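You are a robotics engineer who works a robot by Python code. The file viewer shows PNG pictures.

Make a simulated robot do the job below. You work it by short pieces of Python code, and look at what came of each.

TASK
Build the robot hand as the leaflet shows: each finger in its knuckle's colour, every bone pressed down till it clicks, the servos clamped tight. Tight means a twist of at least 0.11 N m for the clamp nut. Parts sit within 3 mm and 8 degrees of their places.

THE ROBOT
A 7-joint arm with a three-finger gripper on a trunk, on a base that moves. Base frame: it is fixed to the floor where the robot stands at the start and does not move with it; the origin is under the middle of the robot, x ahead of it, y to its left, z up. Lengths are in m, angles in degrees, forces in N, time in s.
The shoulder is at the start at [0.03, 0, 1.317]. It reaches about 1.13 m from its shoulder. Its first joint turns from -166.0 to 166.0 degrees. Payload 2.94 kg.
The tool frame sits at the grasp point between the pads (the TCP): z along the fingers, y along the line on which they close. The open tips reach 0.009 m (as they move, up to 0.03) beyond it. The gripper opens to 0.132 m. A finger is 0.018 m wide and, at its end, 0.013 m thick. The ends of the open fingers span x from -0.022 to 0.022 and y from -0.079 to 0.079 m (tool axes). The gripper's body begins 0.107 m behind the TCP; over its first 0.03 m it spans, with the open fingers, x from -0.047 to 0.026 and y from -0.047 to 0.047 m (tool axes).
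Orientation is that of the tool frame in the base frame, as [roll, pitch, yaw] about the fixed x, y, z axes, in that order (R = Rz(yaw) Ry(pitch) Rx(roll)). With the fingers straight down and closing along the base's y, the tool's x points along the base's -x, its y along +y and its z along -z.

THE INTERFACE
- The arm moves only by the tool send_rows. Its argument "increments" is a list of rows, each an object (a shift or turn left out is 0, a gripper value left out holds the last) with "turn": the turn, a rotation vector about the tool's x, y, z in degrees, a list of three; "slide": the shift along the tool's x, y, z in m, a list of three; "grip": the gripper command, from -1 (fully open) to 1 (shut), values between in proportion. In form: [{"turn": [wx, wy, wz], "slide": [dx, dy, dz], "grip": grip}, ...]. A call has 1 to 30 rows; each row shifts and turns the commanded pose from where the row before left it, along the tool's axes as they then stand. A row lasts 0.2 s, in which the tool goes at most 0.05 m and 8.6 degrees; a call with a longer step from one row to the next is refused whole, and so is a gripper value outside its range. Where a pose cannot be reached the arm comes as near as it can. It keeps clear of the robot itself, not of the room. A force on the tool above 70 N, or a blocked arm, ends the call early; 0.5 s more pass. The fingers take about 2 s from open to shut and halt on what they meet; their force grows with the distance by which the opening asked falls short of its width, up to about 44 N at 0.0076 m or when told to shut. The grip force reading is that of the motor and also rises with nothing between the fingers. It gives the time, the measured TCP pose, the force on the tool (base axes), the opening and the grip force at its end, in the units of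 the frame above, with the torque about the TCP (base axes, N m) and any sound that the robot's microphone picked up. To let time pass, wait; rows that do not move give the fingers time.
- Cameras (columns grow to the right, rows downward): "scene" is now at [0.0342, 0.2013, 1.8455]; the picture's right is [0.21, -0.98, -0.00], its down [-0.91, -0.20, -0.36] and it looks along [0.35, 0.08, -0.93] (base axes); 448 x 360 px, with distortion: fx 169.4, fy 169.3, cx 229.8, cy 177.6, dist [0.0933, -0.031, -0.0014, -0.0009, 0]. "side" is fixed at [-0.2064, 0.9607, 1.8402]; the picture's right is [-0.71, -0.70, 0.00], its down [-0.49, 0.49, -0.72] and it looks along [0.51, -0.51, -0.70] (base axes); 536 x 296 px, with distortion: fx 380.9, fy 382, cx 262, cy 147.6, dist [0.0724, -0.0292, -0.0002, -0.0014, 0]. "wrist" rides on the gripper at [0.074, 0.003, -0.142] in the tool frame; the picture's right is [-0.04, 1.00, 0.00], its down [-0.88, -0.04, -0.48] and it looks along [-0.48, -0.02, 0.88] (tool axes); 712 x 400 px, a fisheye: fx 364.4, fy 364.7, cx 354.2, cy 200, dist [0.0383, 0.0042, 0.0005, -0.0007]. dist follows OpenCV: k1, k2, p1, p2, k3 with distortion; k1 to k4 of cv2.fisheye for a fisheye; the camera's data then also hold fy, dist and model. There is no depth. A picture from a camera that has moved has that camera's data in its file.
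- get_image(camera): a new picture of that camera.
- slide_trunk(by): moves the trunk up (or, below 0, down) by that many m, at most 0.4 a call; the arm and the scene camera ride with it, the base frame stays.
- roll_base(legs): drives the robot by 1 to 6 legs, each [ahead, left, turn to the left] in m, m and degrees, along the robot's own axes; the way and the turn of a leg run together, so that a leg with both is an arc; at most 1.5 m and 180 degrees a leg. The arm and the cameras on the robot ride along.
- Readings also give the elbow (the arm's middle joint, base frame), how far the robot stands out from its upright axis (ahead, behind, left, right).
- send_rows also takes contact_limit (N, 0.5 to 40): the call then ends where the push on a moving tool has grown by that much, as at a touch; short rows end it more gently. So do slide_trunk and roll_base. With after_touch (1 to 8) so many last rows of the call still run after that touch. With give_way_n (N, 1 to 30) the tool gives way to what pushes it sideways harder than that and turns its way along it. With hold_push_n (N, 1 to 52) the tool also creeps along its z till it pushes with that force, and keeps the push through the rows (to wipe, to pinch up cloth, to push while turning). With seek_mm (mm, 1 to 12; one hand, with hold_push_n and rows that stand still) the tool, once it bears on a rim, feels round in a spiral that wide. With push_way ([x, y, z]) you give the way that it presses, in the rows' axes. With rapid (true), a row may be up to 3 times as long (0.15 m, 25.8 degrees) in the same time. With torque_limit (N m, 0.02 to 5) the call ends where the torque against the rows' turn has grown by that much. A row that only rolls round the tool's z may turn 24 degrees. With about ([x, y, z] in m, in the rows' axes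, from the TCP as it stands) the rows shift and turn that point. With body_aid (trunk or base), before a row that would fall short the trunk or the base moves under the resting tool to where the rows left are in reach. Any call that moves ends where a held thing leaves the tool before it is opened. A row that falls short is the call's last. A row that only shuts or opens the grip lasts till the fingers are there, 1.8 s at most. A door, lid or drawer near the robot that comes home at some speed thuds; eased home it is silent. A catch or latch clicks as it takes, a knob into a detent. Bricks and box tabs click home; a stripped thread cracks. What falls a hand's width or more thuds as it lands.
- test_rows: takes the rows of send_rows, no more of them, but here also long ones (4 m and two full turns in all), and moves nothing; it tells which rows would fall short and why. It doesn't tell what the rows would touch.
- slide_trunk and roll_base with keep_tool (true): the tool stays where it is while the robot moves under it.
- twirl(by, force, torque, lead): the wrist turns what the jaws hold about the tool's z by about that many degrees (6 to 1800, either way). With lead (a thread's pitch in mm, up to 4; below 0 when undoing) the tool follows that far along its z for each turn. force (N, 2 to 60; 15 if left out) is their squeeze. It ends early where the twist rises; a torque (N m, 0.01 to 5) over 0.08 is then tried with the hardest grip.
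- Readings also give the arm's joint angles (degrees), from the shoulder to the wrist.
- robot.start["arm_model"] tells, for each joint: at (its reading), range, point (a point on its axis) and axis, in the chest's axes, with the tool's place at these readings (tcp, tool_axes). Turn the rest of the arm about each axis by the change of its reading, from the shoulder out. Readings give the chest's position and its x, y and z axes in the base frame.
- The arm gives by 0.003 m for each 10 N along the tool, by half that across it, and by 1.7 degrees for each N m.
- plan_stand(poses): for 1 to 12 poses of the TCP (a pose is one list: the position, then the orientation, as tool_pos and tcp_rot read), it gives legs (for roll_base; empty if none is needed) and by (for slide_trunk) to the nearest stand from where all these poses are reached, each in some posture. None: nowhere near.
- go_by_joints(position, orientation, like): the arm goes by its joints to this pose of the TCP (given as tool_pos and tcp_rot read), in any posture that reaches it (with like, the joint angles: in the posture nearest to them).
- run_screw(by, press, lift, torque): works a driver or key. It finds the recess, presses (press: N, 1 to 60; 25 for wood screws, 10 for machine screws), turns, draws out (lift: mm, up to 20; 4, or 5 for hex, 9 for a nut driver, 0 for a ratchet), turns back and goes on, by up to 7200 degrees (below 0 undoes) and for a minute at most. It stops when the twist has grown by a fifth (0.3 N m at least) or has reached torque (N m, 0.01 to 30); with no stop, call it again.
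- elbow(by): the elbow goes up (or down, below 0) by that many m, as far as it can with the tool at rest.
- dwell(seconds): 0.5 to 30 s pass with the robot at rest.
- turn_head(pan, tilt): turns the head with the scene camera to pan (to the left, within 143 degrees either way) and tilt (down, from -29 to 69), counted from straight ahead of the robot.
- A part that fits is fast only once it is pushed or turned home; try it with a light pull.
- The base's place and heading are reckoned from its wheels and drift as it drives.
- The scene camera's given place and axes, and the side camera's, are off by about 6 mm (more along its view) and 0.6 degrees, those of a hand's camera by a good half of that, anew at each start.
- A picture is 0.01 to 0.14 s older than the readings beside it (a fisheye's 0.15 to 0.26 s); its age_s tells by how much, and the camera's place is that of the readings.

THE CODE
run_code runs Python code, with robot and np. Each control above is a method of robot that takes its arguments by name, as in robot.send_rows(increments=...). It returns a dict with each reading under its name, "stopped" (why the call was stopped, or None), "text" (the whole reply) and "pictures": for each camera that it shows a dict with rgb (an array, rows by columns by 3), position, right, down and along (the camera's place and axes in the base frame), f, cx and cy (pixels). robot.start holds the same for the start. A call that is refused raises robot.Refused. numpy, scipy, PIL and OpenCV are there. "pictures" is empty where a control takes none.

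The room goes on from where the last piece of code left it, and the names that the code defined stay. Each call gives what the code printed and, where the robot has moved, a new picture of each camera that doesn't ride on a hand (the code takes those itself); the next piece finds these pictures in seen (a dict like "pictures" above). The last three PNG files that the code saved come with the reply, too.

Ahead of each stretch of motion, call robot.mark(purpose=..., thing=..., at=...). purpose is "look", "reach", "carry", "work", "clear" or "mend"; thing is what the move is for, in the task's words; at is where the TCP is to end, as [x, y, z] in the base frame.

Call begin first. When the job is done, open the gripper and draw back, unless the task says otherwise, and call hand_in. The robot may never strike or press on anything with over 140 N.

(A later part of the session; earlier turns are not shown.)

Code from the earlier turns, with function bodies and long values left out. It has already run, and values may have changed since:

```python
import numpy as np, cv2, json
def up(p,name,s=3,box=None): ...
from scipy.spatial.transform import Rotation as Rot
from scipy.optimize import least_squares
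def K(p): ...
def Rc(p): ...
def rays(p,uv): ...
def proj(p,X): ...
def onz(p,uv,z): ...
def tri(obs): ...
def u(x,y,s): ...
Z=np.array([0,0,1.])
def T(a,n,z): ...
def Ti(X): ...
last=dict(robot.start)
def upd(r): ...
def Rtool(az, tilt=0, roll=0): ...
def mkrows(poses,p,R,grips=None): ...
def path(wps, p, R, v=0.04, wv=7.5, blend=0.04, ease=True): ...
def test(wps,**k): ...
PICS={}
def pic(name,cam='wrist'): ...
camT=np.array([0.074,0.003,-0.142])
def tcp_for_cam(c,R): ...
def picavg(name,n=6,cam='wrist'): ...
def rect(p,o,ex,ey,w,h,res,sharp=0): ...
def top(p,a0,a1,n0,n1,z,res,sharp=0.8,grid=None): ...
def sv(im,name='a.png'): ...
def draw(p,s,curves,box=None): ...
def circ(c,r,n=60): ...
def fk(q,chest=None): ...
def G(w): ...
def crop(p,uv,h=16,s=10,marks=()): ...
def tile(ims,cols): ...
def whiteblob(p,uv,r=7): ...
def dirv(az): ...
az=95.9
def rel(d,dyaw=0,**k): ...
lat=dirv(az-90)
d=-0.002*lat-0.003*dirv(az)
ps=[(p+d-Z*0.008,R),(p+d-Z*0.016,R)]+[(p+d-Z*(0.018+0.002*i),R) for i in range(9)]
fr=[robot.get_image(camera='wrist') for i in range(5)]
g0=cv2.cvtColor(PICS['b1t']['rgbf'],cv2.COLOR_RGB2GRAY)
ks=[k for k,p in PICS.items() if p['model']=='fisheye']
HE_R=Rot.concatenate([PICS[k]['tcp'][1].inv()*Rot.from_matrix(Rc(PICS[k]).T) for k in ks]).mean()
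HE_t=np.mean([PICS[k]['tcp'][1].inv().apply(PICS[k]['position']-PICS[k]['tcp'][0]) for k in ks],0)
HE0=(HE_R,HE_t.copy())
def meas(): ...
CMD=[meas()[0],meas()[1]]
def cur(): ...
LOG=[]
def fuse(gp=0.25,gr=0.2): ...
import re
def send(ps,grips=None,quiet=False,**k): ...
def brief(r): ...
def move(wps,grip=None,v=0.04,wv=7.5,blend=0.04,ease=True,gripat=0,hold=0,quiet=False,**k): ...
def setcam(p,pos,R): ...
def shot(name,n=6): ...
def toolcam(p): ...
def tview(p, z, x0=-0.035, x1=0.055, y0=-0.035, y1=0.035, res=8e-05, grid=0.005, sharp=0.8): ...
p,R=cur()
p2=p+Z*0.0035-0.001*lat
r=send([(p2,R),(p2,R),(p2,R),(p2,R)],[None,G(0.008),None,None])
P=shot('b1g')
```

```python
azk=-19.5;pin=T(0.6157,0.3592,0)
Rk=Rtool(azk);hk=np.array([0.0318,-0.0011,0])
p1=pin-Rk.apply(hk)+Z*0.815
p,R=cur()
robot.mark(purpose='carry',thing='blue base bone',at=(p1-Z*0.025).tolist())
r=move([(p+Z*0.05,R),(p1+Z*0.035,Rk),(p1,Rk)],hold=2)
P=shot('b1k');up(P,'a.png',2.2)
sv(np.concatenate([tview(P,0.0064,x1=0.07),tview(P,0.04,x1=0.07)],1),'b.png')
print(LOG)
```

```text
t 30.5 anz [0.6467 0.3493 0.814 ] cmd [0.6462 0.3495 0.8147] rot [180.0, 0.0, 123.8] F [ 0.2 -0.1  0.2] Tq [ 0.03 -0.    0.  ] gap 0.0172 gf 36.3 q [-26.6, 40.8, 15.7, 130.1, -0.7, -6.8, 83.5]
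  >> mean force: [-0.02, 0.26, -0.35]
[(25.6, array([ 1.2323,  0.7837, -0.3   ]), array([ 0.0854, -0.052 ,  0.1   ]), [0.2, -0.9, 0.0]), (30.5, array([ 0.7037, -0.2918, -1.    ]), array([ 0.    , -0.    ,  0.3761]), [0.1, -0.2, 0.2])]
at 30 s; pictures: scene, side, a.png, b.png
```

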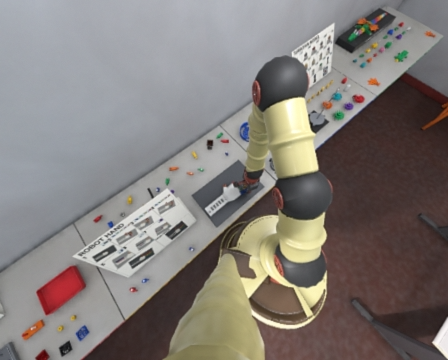

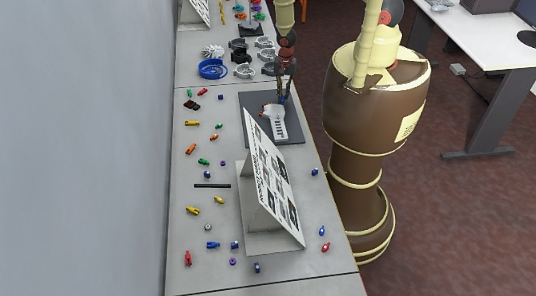

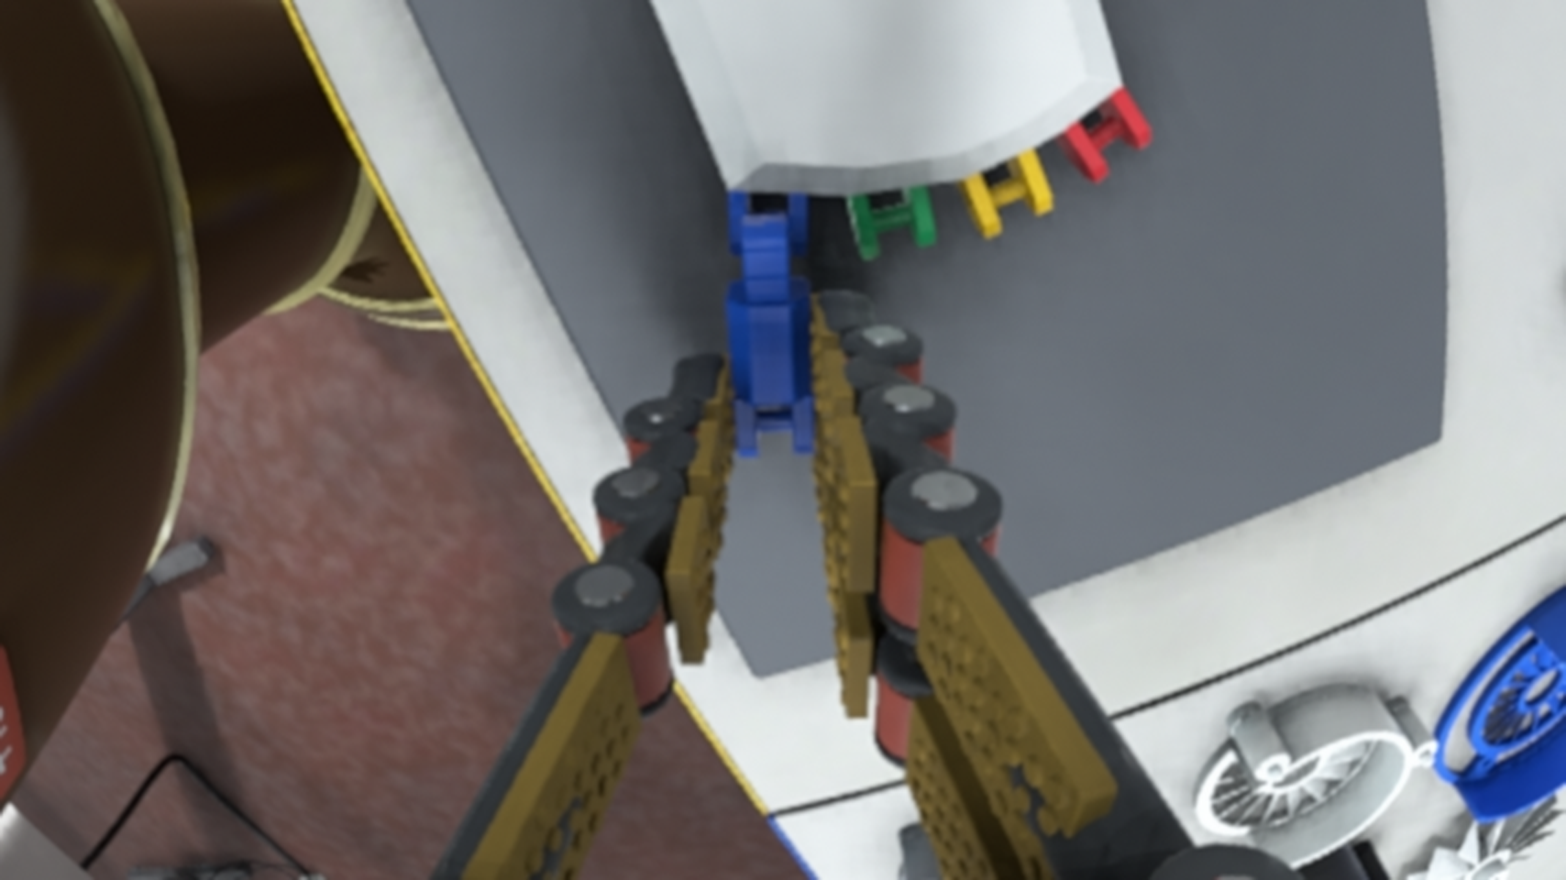

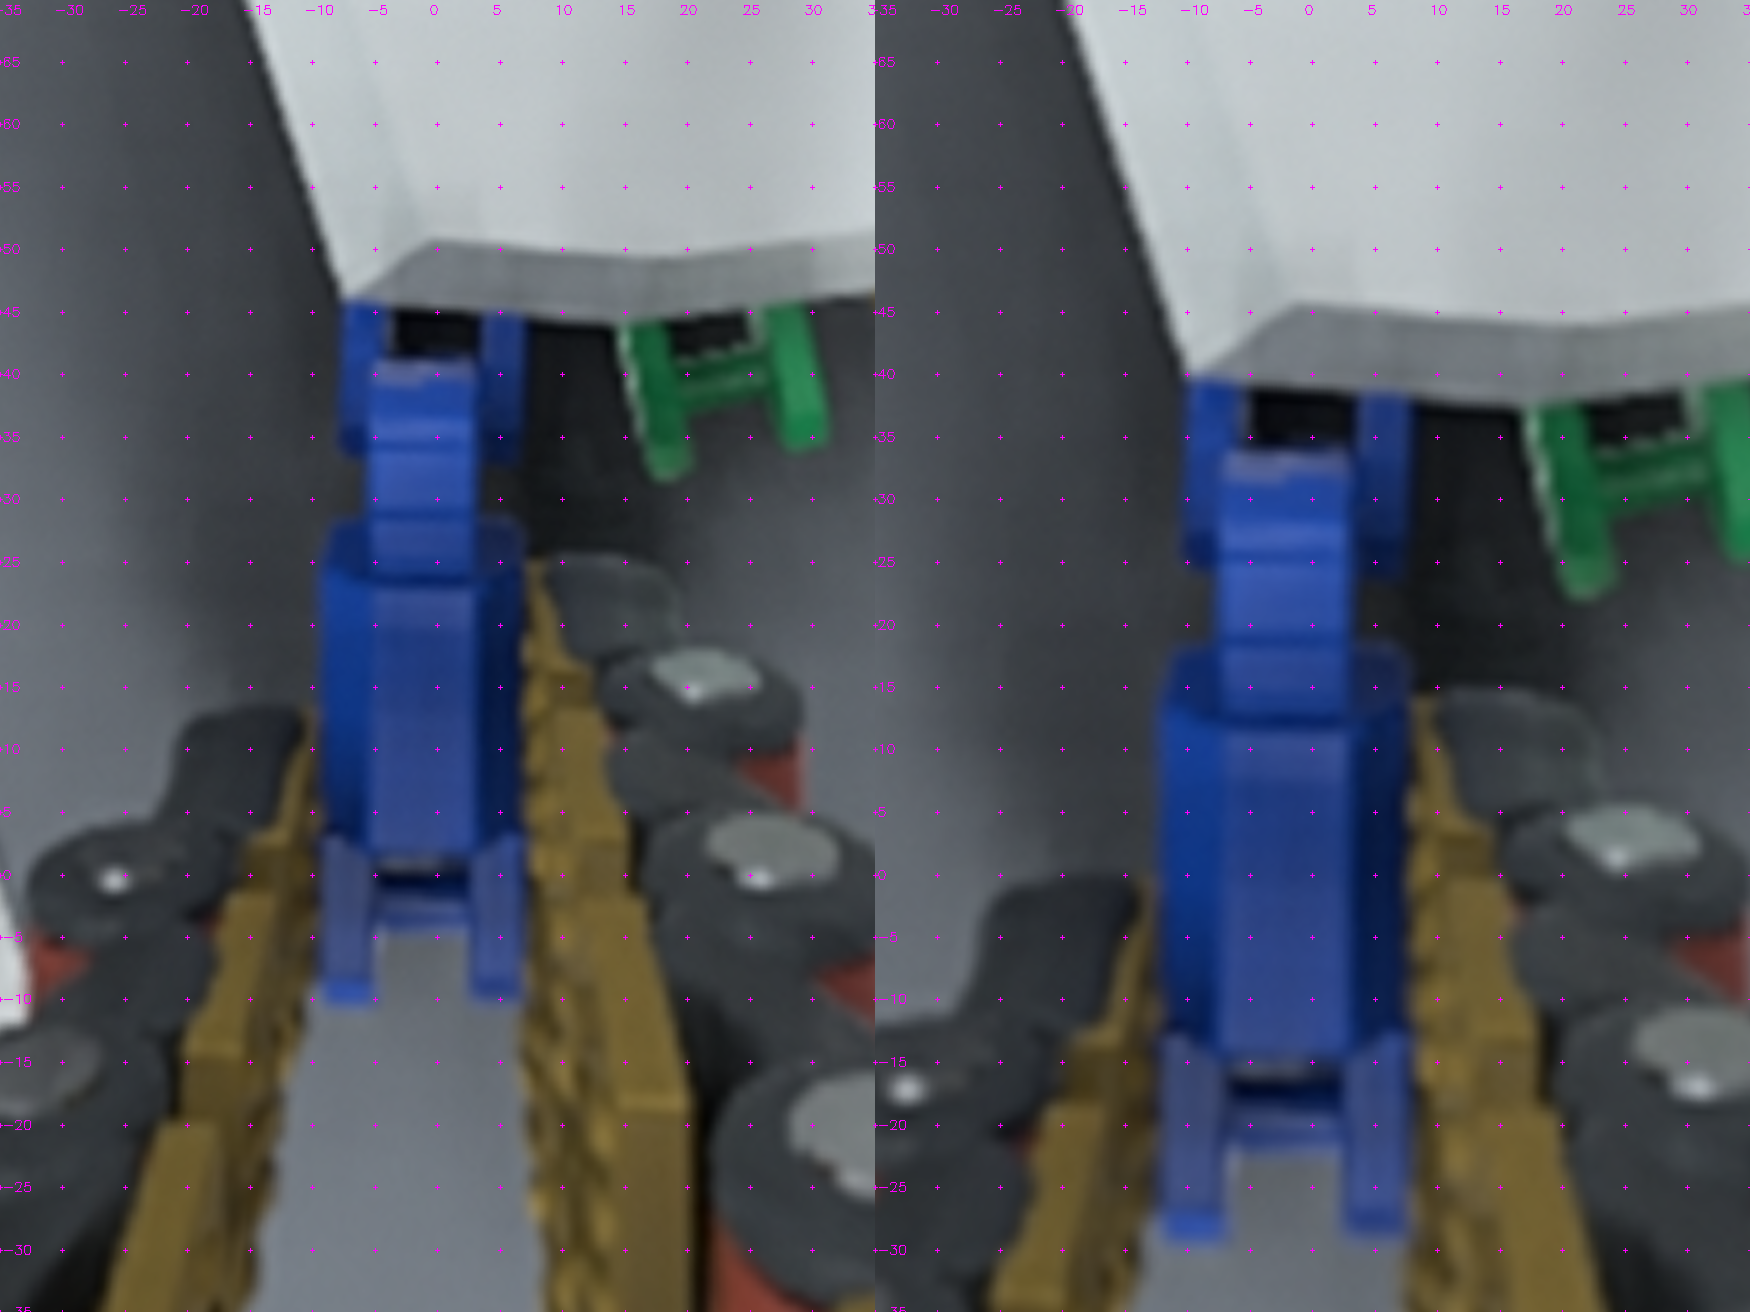

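```python
from scipy.ndimage import map_coordinates, gaussian_filter1d
def samp(im,uv):
    return np.stack([map_coordinates(im[...,c],[uv[...,1],uv[...,0]],order=3,mode='nearest',prefilter=False) for c in range(3)],-1)
def coef(p):
    if 'coef' not in p:
        from scipy.ndimage import spline_filter
        p['coef']=np.stack([spline_filter(p['rgbf'][...,c].astype(float),3) for c in range(3)],-1)
    return p['coef']
def fingermask(p):
    # rough polygon zones of the gripper in the picture
    m=np.zeros(p['rgb'].shape[:2],np.uint8);g=p.get('gap',0.13)/2
    q=toolcam(p)
    for sg,x0,x1 in((1,-0.026,0.026),(-1,-0.013,0.013)):
        zs=[(0.024 if g<0.04 else 0.012),-0.0,-0.05,-0.11]
        for za,zb in zip(zs[:-1],zs[1:]):
            pts=[]
            for z in np.linspace(za,zb,4):
                yi=g-0.003 if z>-0.051 else min(g,0.01)-0.003; yo=g+0.024+(0.01 if z<-0.051 else 0)
                pts+=[[x,sg*y,z] for x in(x0,0,x1) for y in(yi,yo)]
            uv=proj(q,pts);cv2.fillConvexPoly(m,cv2.convexHull(np.clip(uv,-2000,2000).astype(np.int32)),1)
    return m
def edgepts(p,X0,X1,n=20,rng=4,kind='step',minstr=6,mask=None,cvec=None):
    s=np.linspace(0,1,n)[:,None];X=X0+(X1-X0)*s;uv=proj(p,X);t=proj(p,X+(X1-X0)*1e-3)-uv;t/=np.linalg.norm(t,axis=1)[:,None];nr=np.c_[-t[:,1],t[:,0]]
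    H,W=p['rgb'].shape[:2];front=((X-p['position'])@p['along'])>0.02
    ok=front&(uv[:,0]>3)&(uv[:,0]<W-4)&(uv[:,1]>3)&(uv[:,1]<H-4)
    if mask is not None: ok&=mask[np.clip(uv[:,1].round().astype(int),0,H-1),np.clip(uv[:,0].round().astype(int),0,W-1)]==0
    o=np.arange(-rng,rng+.01,0.1);out=[]
    for i in np.nonzero(ok)[0]:
        v=np.mean([samp(coef(p),uv[i]+o[:,None]*nr[i]+k*t[i]) for k in(-0.7,0,0.7)],0)
        if kind=='step':
            gv=gaussian_filter1d(v,4,axis=0,order=1)*10
            g=np.linalg.norm(gv,axis=1) if cvec is None else gv@cvec
        else: g=gaussian_filter1d(v.mean(1),7,order=2)*100
        j=int(g.argmax())
        if 3<j<len(o)-4 and g[j]>minstr:
            dj=0.5*(g[j-1]-g[j+1])/(g[j-1]-2*g[j]+g[j+1]);out.append(uv[i]+(o[j]+0.1*dj)*nr[i])
    return np.array(out).reshape(-1,2)
for k in('palm0','palm1','palm2'): PICS[k]['gap']=0.1317
for k in('b1h','b1h2','b1t'): PICS[k]['gap']=0.0341
for k in('palm0','palm1','palm2','b1h','b1h2','b1t'):
    p=PICS[k];p['raw']={a:np.array(p[a]) for a in('position','right','down','along')};p['meas']=p['tcp']
def prior(p):
    raw=p['raw'];Rr=Rot.from_matrix(np.array([raw['right'],raw['down'],raw['along']]).T)*HE0[0].inv()
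    R=Rot.concatenate([Rr,p['meas'][1]]).mean();pos=(raw['position']-R.apply(HE0[1])+p['meas'][0])/2
    return pos,R
VW=['palm0','palm1','palm2','b1h','b1h2','b1t','b1g','b1k']
def matlines(m):
    c=T(m[0],m[1],m[5]);ex=dirv(m[2]);ey=dirv(m[2]+90);w,h=m[3]/2,m[4]/2
    C=[c-w*ex-h*ey,c+w*ex-h*ey,c+w*ex+h*ey,c-w*ex+h*ey]
    return {nm:(C[i]*0.97+C[(i+1)%4]*0.03,C[i]*0.03+C[(i+1)%4]*0.97) for i,nm in enumerate(('front','right','back','left'))}
m0=np.array([0.565,0.423,-0.5,0.362,0.236,0.765])
ims=[]
for k in VW:
    p=PICS[k];setcam(p,*prior(p))
    cs=[(np.linspace(*l,30),(255,0,255)) for l in matlines(m0).values()]+[(np.linspace(T(0.834,0.28,0.758),T(0.834,0.84,0.758),30),(255,0,0))]
    im=draw(p,1.2,cs);mk=cv2.resize(fingermask(p),(im.shape[1],im.shape[0]));im[mk>0]=(im[mk>0]*0.6).astype(np.uint8);ims.append(im)
sv(tile(ims,2))
```

```text
at 30 s; pictures: a.png
```

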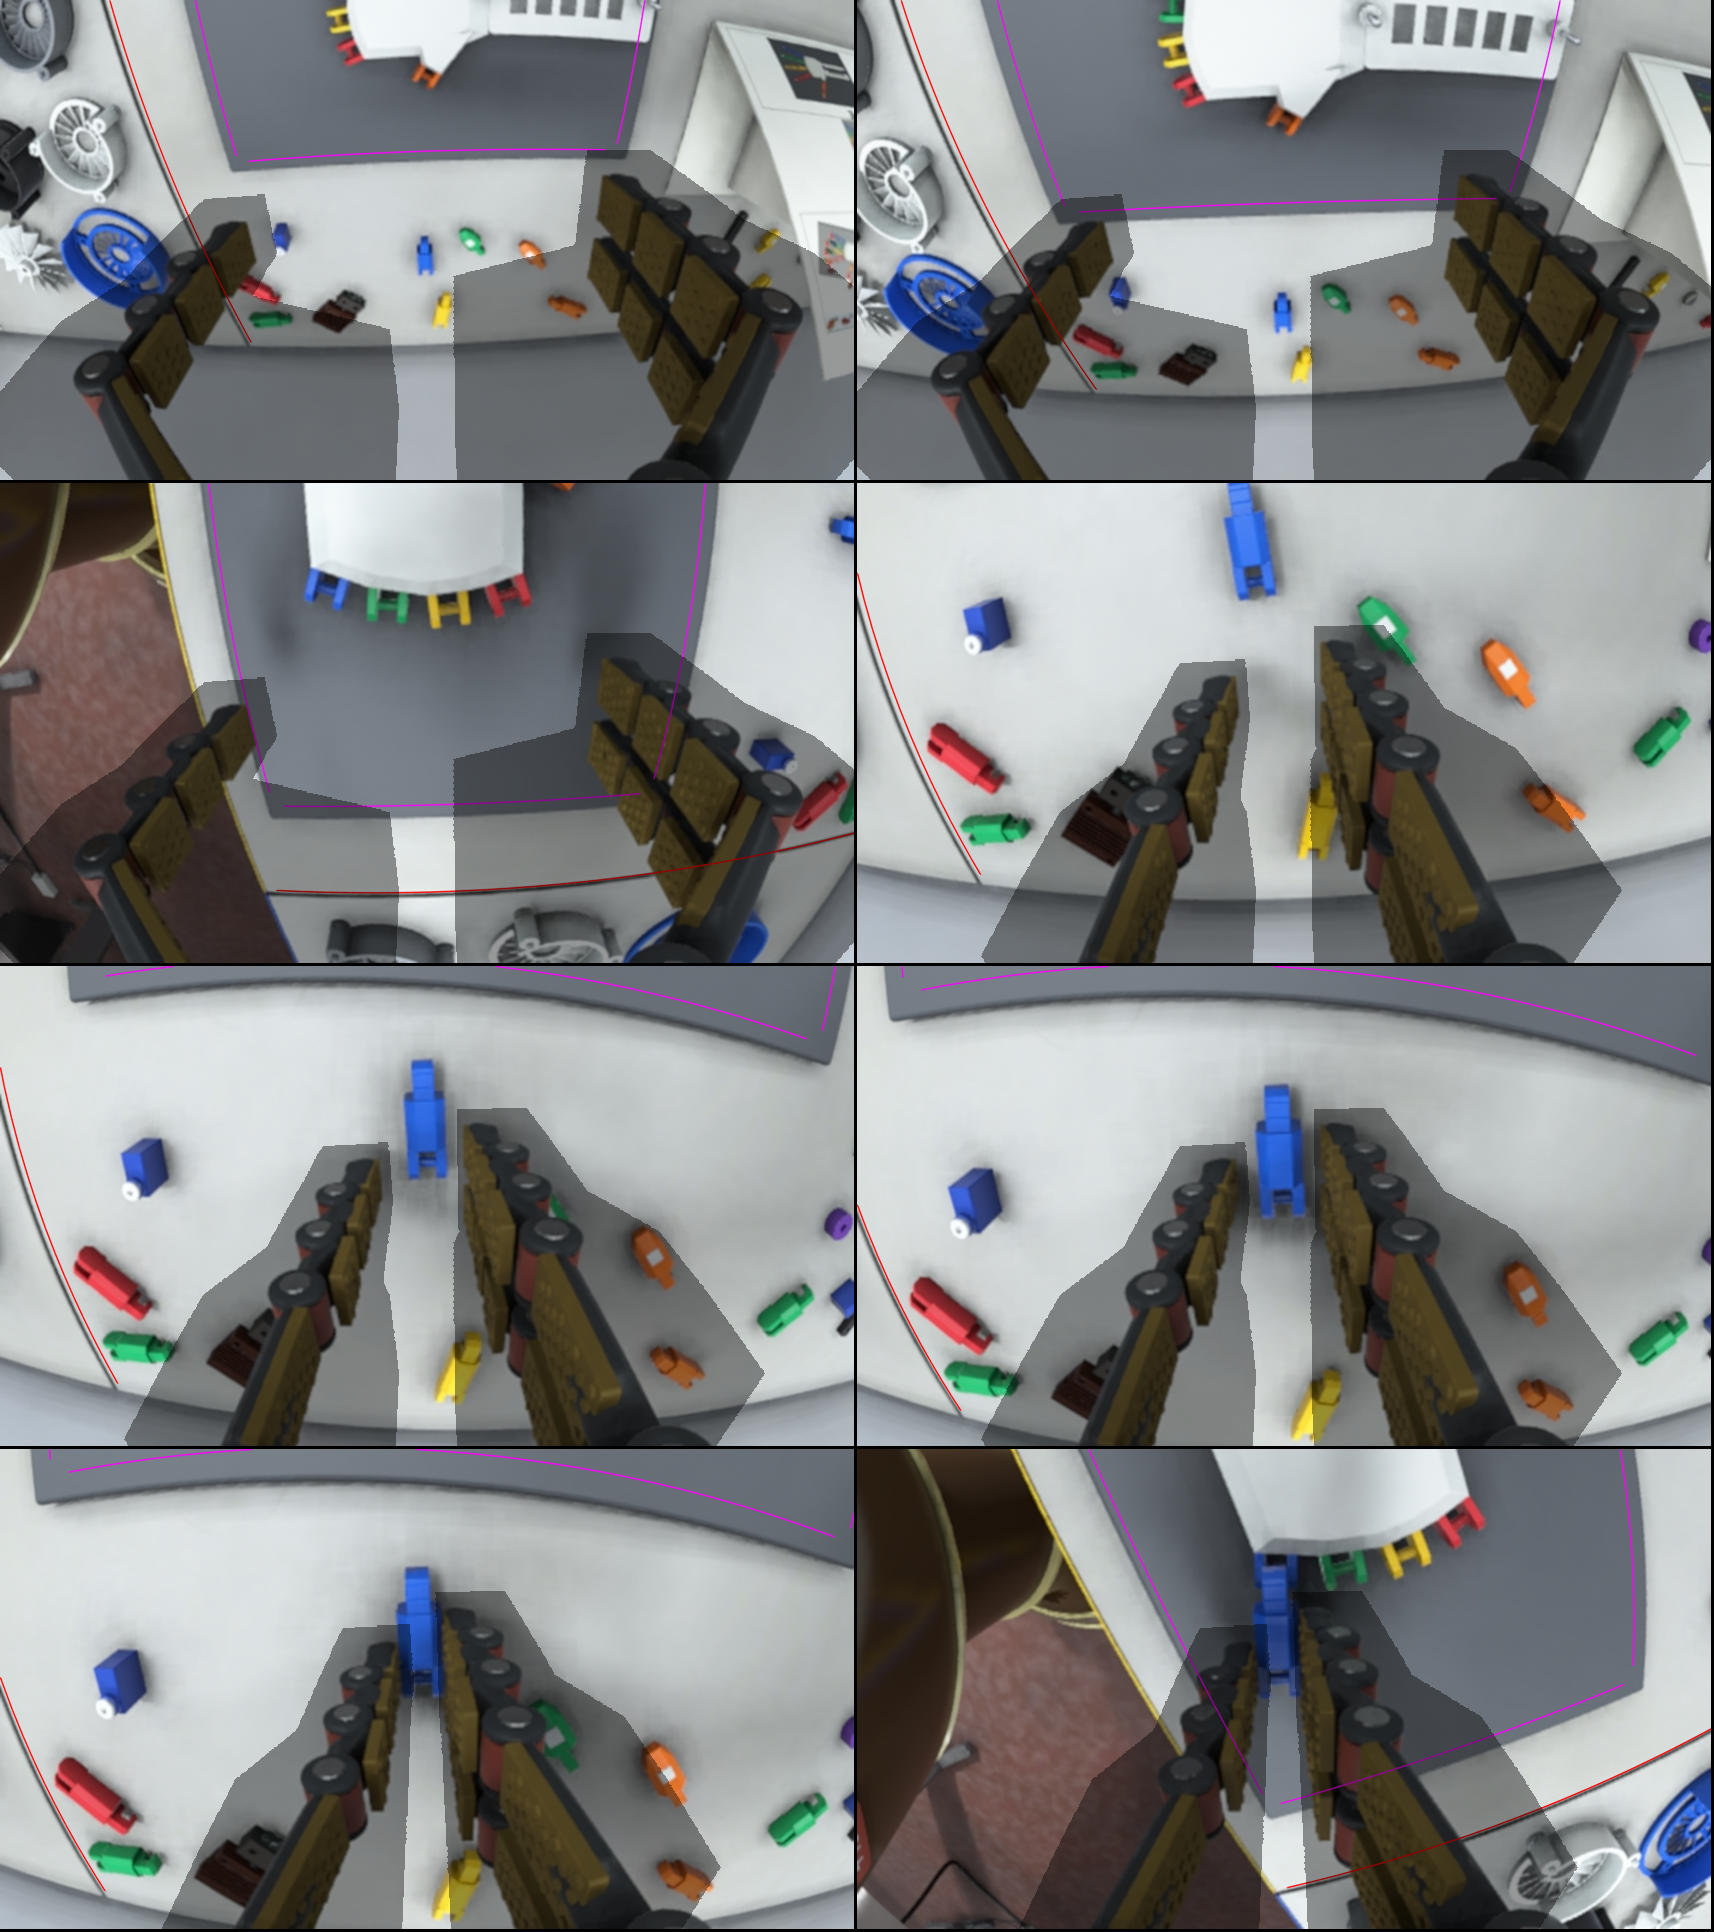

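```python
def fingermask(p):
    m=np.zeros(p['rgb'].shape[:2],np.uint8);g=p.get('gap',0.13)/2;q=toolcam(p)
    for sg,x0,x1 in((1,-0.024,0.024),(-1,-0.011,0.011)):
        tip=0.023 if g<0.04 else 0.009;zk=tip-0.068
        segs=[((tip,g-0.003,g+0.016),(tip-0.02,g-0.003,g+0.023)),((tip-0.02,g-0.003,g+0.023),(zk,g-0.003,g+0.025)),((zk,g-0.003,g+0.025),(-0.12,0.015,0.048))]
        for a,b in segs:
            pts=[]
            for s in np.linspace(0,1,5):
                z,yi,yo=np.array(a)*(1-s)+np.array(b)*s;pts+=[[x,sg*y,z] for x in(x0,0,x1) for y in(yi,yo)]
            uv=proj(q,pts);cv2.fillConvexPoly(m,cv2.convexHull(np.clip(uv,-2000,2000).astype(np.int32)),1)
    return m
def lines(m):
    L=matlines(m[:6]);L['seam']=(T(m[6],0.29,m[8]),T(m[7],0.83,m[8]));return L
m=np.array([0.564,0.423,-0.5,0.388,0.254,0.765,0.836,0.839,0.758])
# point features
PT={'gnail':(T(0.5257,0.6523,0.7692),['palm0','palm1','b1h']),'onail':(T(0.4584,0.6736,0.7694),['palm0','palm1','b1h','b1h2','b1t','b1g'])}
OB=[]
for nm,(X,vs) in PT.items():
    for v in vs:
        p=PICS[v];OB.append((nm,v,whiteblob(p,proj(p,X)[0],6 if v.startswith('palm') else 12)))
def darkdot(p,uv,r=2):
    g=p['rgbf'].mean(2);x0,y0=int(round(uv[0])),int(round(uv[1]));big=cv2.resize(g[y0-6:y0+7,x0-6:x0+7],None,fx=10,fy=10,interpolation=cv2.INTER_CUBIC)
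    lap=cv2.Laplacian(cv2.GaussianBlur(big,(0,0),8),cv2.CV_32F)[65-r*10:65+r*10,65-r*10:65+r*10];iy,ix=np.unravel_index(lap.argmax(),lap.shape)
    return np.array([x0-6+(ix+65-r*10+.5)/10-.5,y0-6+(iy+65-r*10+.5)/10-.5])
hv={'palm0':proj(PICS['palm0'],T(0.7353,0.6582,0.764))[0],'palm1':proj(PICS['palm1'],T(0.7412,0.666,0.764))[0],'palm2':(600+551/9-.5,190+415/9-.5),'b1h':u(210,298,2.2),'b1h2':u(238,415,2.2),'b1t':u(186,483,2.2)}
for v,uv in hv.items(): OB.append(('horn',v,darkdot(PICS[v],uv)))
Xh,e=tri([(PICS[v],c) for nm,v,c in OB if nm=='horn']);print(Ti(Xh),e)
OB.append(('horn','b1g',darkdot(PICS['b1g'],proj(PICS['b1g'],Xh)[0],3)))
sv(tile([crop(PICS[v],c,10,8,[(c,(255,0,255))]) for nm,v,c in OB],8),'b.png')
PN=['gnail','onail','horn'];PX=np.array([PT['gnail'][0],PT['onail'][0],Xh])
PR={k:prior(PICS[k]) for k in VW}
def unpack(x):
    he=(HE0[0]*Rot.from_rotvec(x[:3]*1e-3),HE0[1]+x[3:6]*1e-3);mm=x[6:15];px=x[15:24].reshape(3,3);cams={}
    for i,k in enumerate(VW):
        d=x[24+6*i:30+6*i]*1e-3;pos=PR[k][0]+d[:3];R=Rot.from_rotvec(d[3:])*PR[k][1]
        c={a:PICS[k][a] for a in('f','fy','cx','cy','dist','model')};M=(R*he[0]).as_matrix();c['position']=pos+R.apply(he[1]);c['right'],c['down'],c['along']=M[:,0],M[:,1],M[:,2];cams[k]=c
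    return he,mm,px,cams
def lineres(c,uv,X0,X1):
    nrm=np.cross(X0-c['position'],X1-c['position']);nrm/=np.linalg.norm(nrm);return rays(c,uv)@nrm*c['f']
def res(x):
    he,mm,px,cams=unpack(x);L=lines(mm);r=[x[:3]/6,x[3:6]/3.5]
    for i,k in enumerate(VW):
        d=x[24+6*i:30+6*i];s=2 if k in('palm0','palm1','palm2','b1h') else 1;r+=[d[:3]/0.5/s,d[3:]/1.5/s]
    for k,nm,uv in EO: r.append(lineres(cams[k],uv,*L[nm])/0.4)
    for nm,v,c in OB: r.append((proj(cams[v],px[PN.index(nm)])[0]-c)/0.2)
    return np.concatenate(r)
x=np.r_[np.zeros(6),m,PX.ravel(),np.zeros(6*len(VW))]
for it,rng in enumerate((8,4,3)):
    he,mm,px,cams=unpack(x);EO=[]
    for k in VW:
        p=dict(PICS[k]);coef(PICS[k]);p['coef']=PICS[k]['coef'];p.update(cams[k]);mk=fingermask(PICS[k])
        for nm,l in lines(mm).items():
            if nm=='back' and k in('b1h2','b1t','b1g'): continue
            uv=edgepts(p,*l,n=24,rng=rng,kind='line' if nm=='seam' else 'step',mask=mk,minstr=8)
            if len(uv)>2: EO.append((k,nm,uv))
    s=least_squares(res,x,loss='soft_l1',x_scale='jac');x=s.x
he,mm,px,cams=unpack(x);cov=np.linalg.inv(s.jac.T@s.jac);sd=np.sqrt(np.diag(cov))
print('he',x[:6],sd[:6]);print('mat',mm,sd[6:15]);print(Ti(px),sd[15:24]);print(x[24:].reshape(-1,6).round(1))
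for k,nm,uv in EO: e=lineres(cams[k],uv,*lines(mm)[nm]);print(k,nm,len(uv),np.median(e).round(2),np.median(abs(e)).round(2),end=' | ')
print();print([(nm,v,(proj(cams[v],px[PN.index(nm)])[0]-c).round(2).tolist()) for nm,v,c in OB])
```

```text
[0.7276 0.6434 0.7818] [0.0016, 0.0017, 0.0026, 0.0017, 0.0011, 0.0009]
he [-0.1246  3.3357 -0.1358  0.5168  1.2651  2.0614] [1.4077 2.5796 4.1564 0.6542 0.713  3.7755]
mat [ 0.5622  0.4273 -0.3509  0.385   0.2482  0.7648  0.8441  0.8417  0.7518] [0.0006 0.0005 0.2766 0.002  0.0016 0.0036 0.0021 0.0024 0.0036]
[[0.5228 0.6498 0.7698]
 [0.4559 0.671  0.7698]
 [0.7236 0.6419 0.782 ]] [0.0011 0.0011 0.0035 0.0012 0.0013 0.0036 0.0015 0.0013 0.0035]
[[ 1.2 -0.2  0.7 -0.9 -0.1 -0.8]
 [-0.8  1.   0.3 -2.5  0.5  1. ]
 [ 0.2  0.   1.   0.4 -0.7 -0.3]
 [-2.1  0.  -0.4  0.2 -0.6  0.8]
 [ 0.3  1.3 -0.2  1.1  0.9 -0. ]
 [ 0.4 -0.4 -0.1 -0.2 -0.1 -0.5]
 [-0.7 -0.4  0.1 -0.1 -0.1 -0.1]
 [-0.   0.  -0.2 -0.4  0.2  0.4]]
palm0 right 16 0.01 0.05 | palm0 back 22 0.04 0.16 | palm0 left 15 0.06 0.16 | palm0 seam 13 0.0 0.08 | palm1 right 18 -0.03 0.05 | palm1 back 16 0.01 0.2 | palm1 left 14 0.01 0.21 | palm1 seam 14 0.01 0.05 | palm2 front 9 -0.04 0.04 | palm2 right 20 0.06 0.18 | palm2 back 6 -0.01 0.03 | palm2 seam 16 -0.07 0.08 | b1h seam 10 -0.03 0.05 | b1h2 left 5 0.02 0.05 | b1h2 seam 10 0.03 0.04 | b1t seam 7 -0.0 0.04 | b1g seam 8 0.0 0.04 | b1k front 8 0.02 0.06 | b1k right 13 0.02 0.05 | b1k back 9 0.0 0.02 | b1k seam 8 -0.0 0.02 | 
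[('gnail', 'palm0', [0.03, -0.05]), ('gnail', 'palm1', [0.03, 0.05]), ('gnail', 'b1h', [-0.03, 0.0]), ('onail', 'palm0', [0.03, 0.07]), ('onail', 'palm1', [-0.09, -0.11]), ('onail', 'b1h', [0.03, -0.02]), ('onail', 'b1h2', [-0.01, 0.04]), ('onail', 'b1t', [-0.03, -0.0]), ('onail', 'b1g', [0.04, -0.01]), ('horn', 'palm0', [-0.13, 0.08]), ('horn', 'palm1', [0.29, -0.02]), ('horn', 'palm2', [-0.02, 0.04]), ('horn', 'b1h', [0.06, -0.01]), ('horn', 'b1h2', [-0.03, 0.03]), ('horn', 'b1t', [-0.02, -0.01]), ('horn', 'b1g', [-0.0, -0.03])]
at 30 s; pictures: b.png
```

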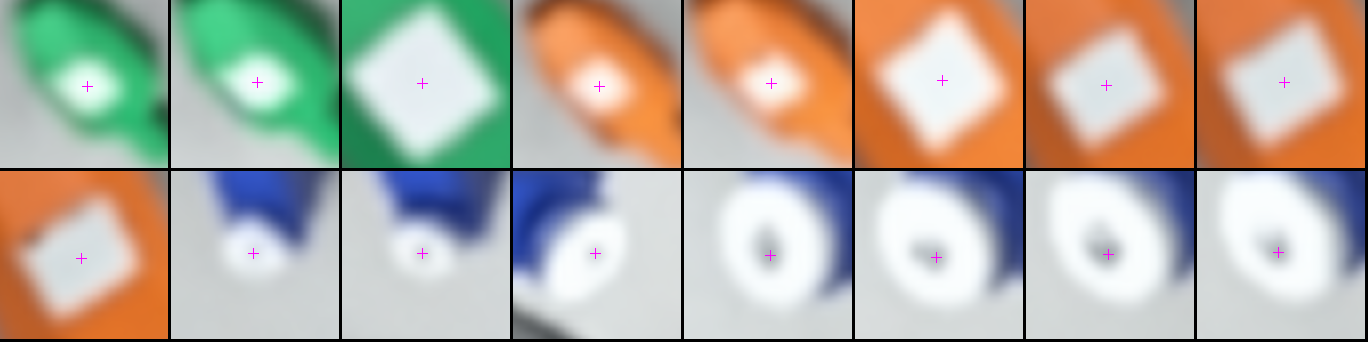

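```python
HE_R,HE_t=he;print(HE_t)
for k in VW: PICS[k].update(cams[k])
def lview(p,o,az,x0,x1,y0,y1,res=0.00008,grid=0.005,sharp=0.6,segs=(),col=(255,0,255)):
    # horizontal plane through o; picture right = along az, up = to its left; labels in mm
    ex=dirv(az);ey=dirv(az+90)
    im=rect(p,o+x0*ex+y1*ey,ex,-ey,x1-x0,y1-y0,res,sharp).copy()
    if grid:
        for x in np.arange(np.ceil(x0/grid-1e-6)*grid,x1,grid):
            c=int((x-x0)/res);cv2.putText(im,'%d'%round(x*1e3),(c-6,12),0,0.4,col,1)
            for y in np.arange(np.ceil(y0/grid-1e-6)*grid,y1,grid): cv2.drawMarker(im,(c,int((y1-y)/res)),col,cv2.MARKER_CROSS,5,1)
        for y in np.arange(np.ceil(y0/grid-1e-6)*grid,y1,grid): cv2.putText(im,'%d'%round(y*1e3),(1,int((y1-y)/res)+4),0,0.4,col,1)
    for X,c in segs:
        X=np.array(X);C=p['position'];Y=C+(X-C)*((o[2]-C[2])/(X[:,2]-C[2]))[:,None]-o
        uv=np.c_[(Y@ex-x0)/res-.5,(y1-Y@ey)/res-.5];cv2.polylines(im,[np.round(uv*16).astype(np.int32)],False,c,1,cv2.LINE_AA,4)
    return im
KN={'blue':(0.6157,0.3592,-19.5),'green':(0.6248,0.386,-6),'yellow':(0.628,0.4137,4),'red':(0.622,0.4402,19),'orange':(0.5645,0.4655,62)}
ims=[]
for v in('palm2','b1k','palm1','palm0'):
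    for k,(a,n,z_) in KN.items(): ims.append(lview(PICS[v],T(a,n,0.778),z_,-0.014,0.014,-0.014,0.014,res=0.00008))
sv(tile(ims,5))
for v in('palm2','b1k','palm1','palm0'): print(v,Ti(PICS[v]['position']))
```

```text
[ 0.0738  0.0045 -0.1398]
palm2 [0.5815 0.4069 0.966 ]
b1k [0.5781 0.3791 0.9538]
palm1 [0.5626 0.3438 1.0312]
palm0 [0.5622 0.344  1.1113]
at 30 s; pictures: a.png
```

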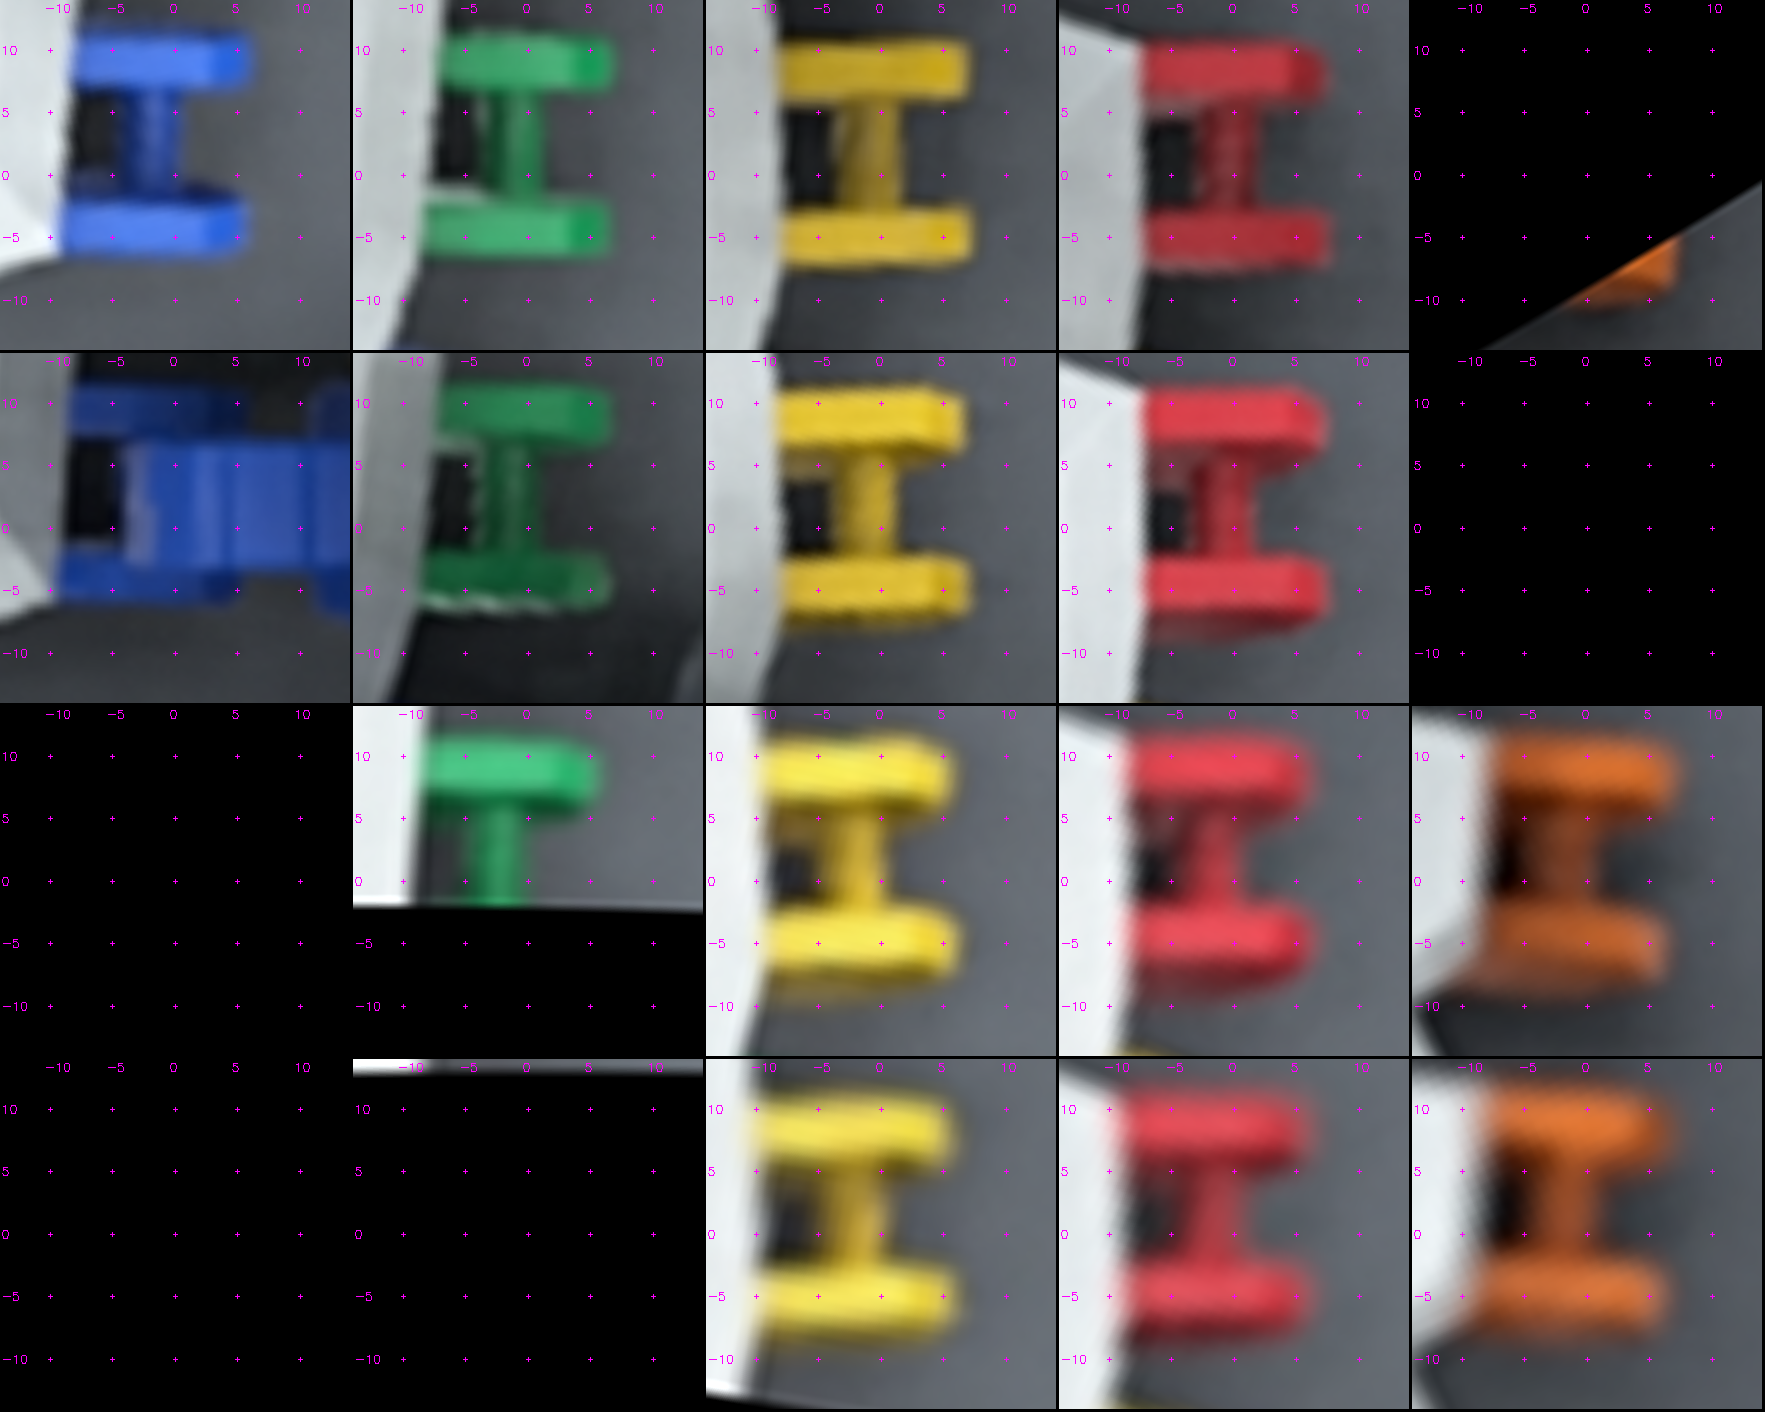

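```python
ims=[lview(PICS[v],T(0.5855,0.591,0.772),95.7,-0.012,0.052,-0.012,0.012,res=0.00005,grid=0.002) for v in('b1h','b1h2','b1t')]
sv(tile(ims,1),'a.png')
for v in('b1h','b1h2','b1t'): print(Ti(PICS[v]['position']))
```

```text
[0.5682 0.5949 0.961 ]
[0.5872 0.552  0.9452]
[0.5861 0.5472 0.9193]
at 30 s; pictures: a.png
```

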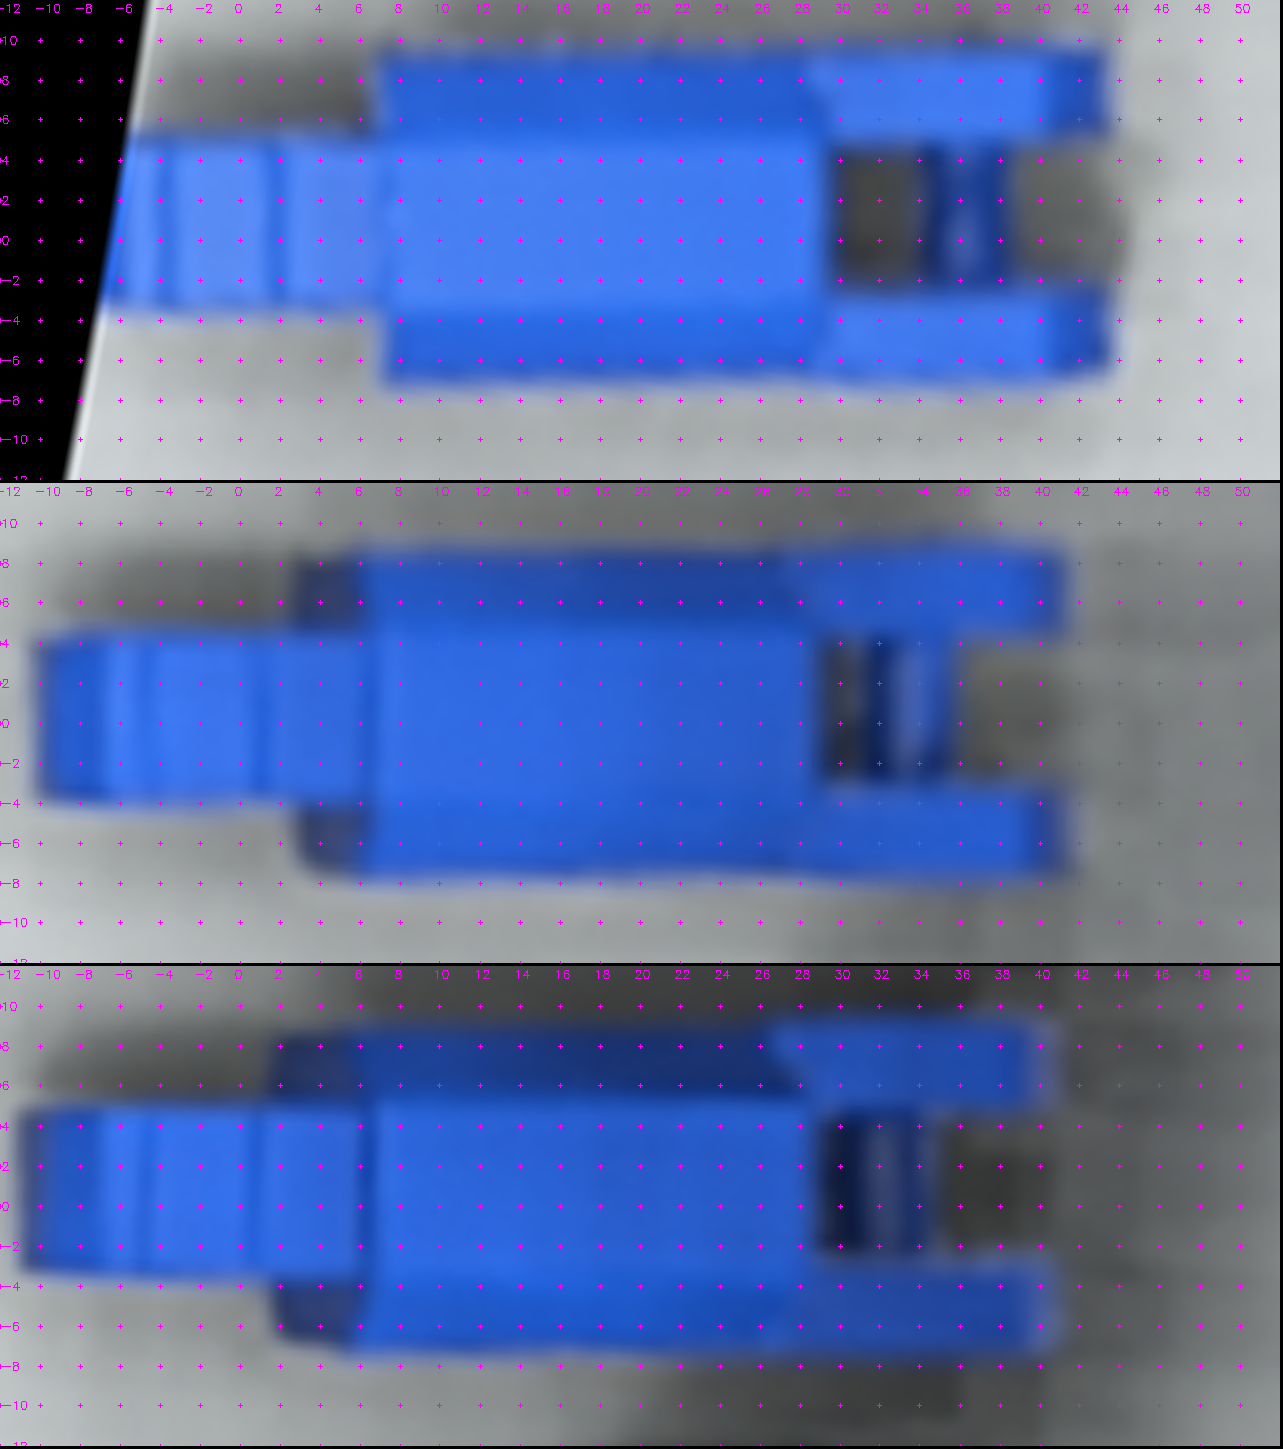

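```python
ZT=0.753;ZM=0.7648
P=PICS['b1k'];zc=CMD[0][2]
def tv(p,z,xc,yc=0,hx=0.016,hy=0.014,res=0.00004,grid=0.002): return tview(p,z,xc-hx,xc+hx,yc-hy,yc+hy,res,grid,0.6)
print(zc-0.7785)
sv(tile([tv(P,0.0139,0.028),tv(P,zc-0.7785,0.032)],2))
```

```text
0.036250000000000004
at 30 s; pictures: a.png
```

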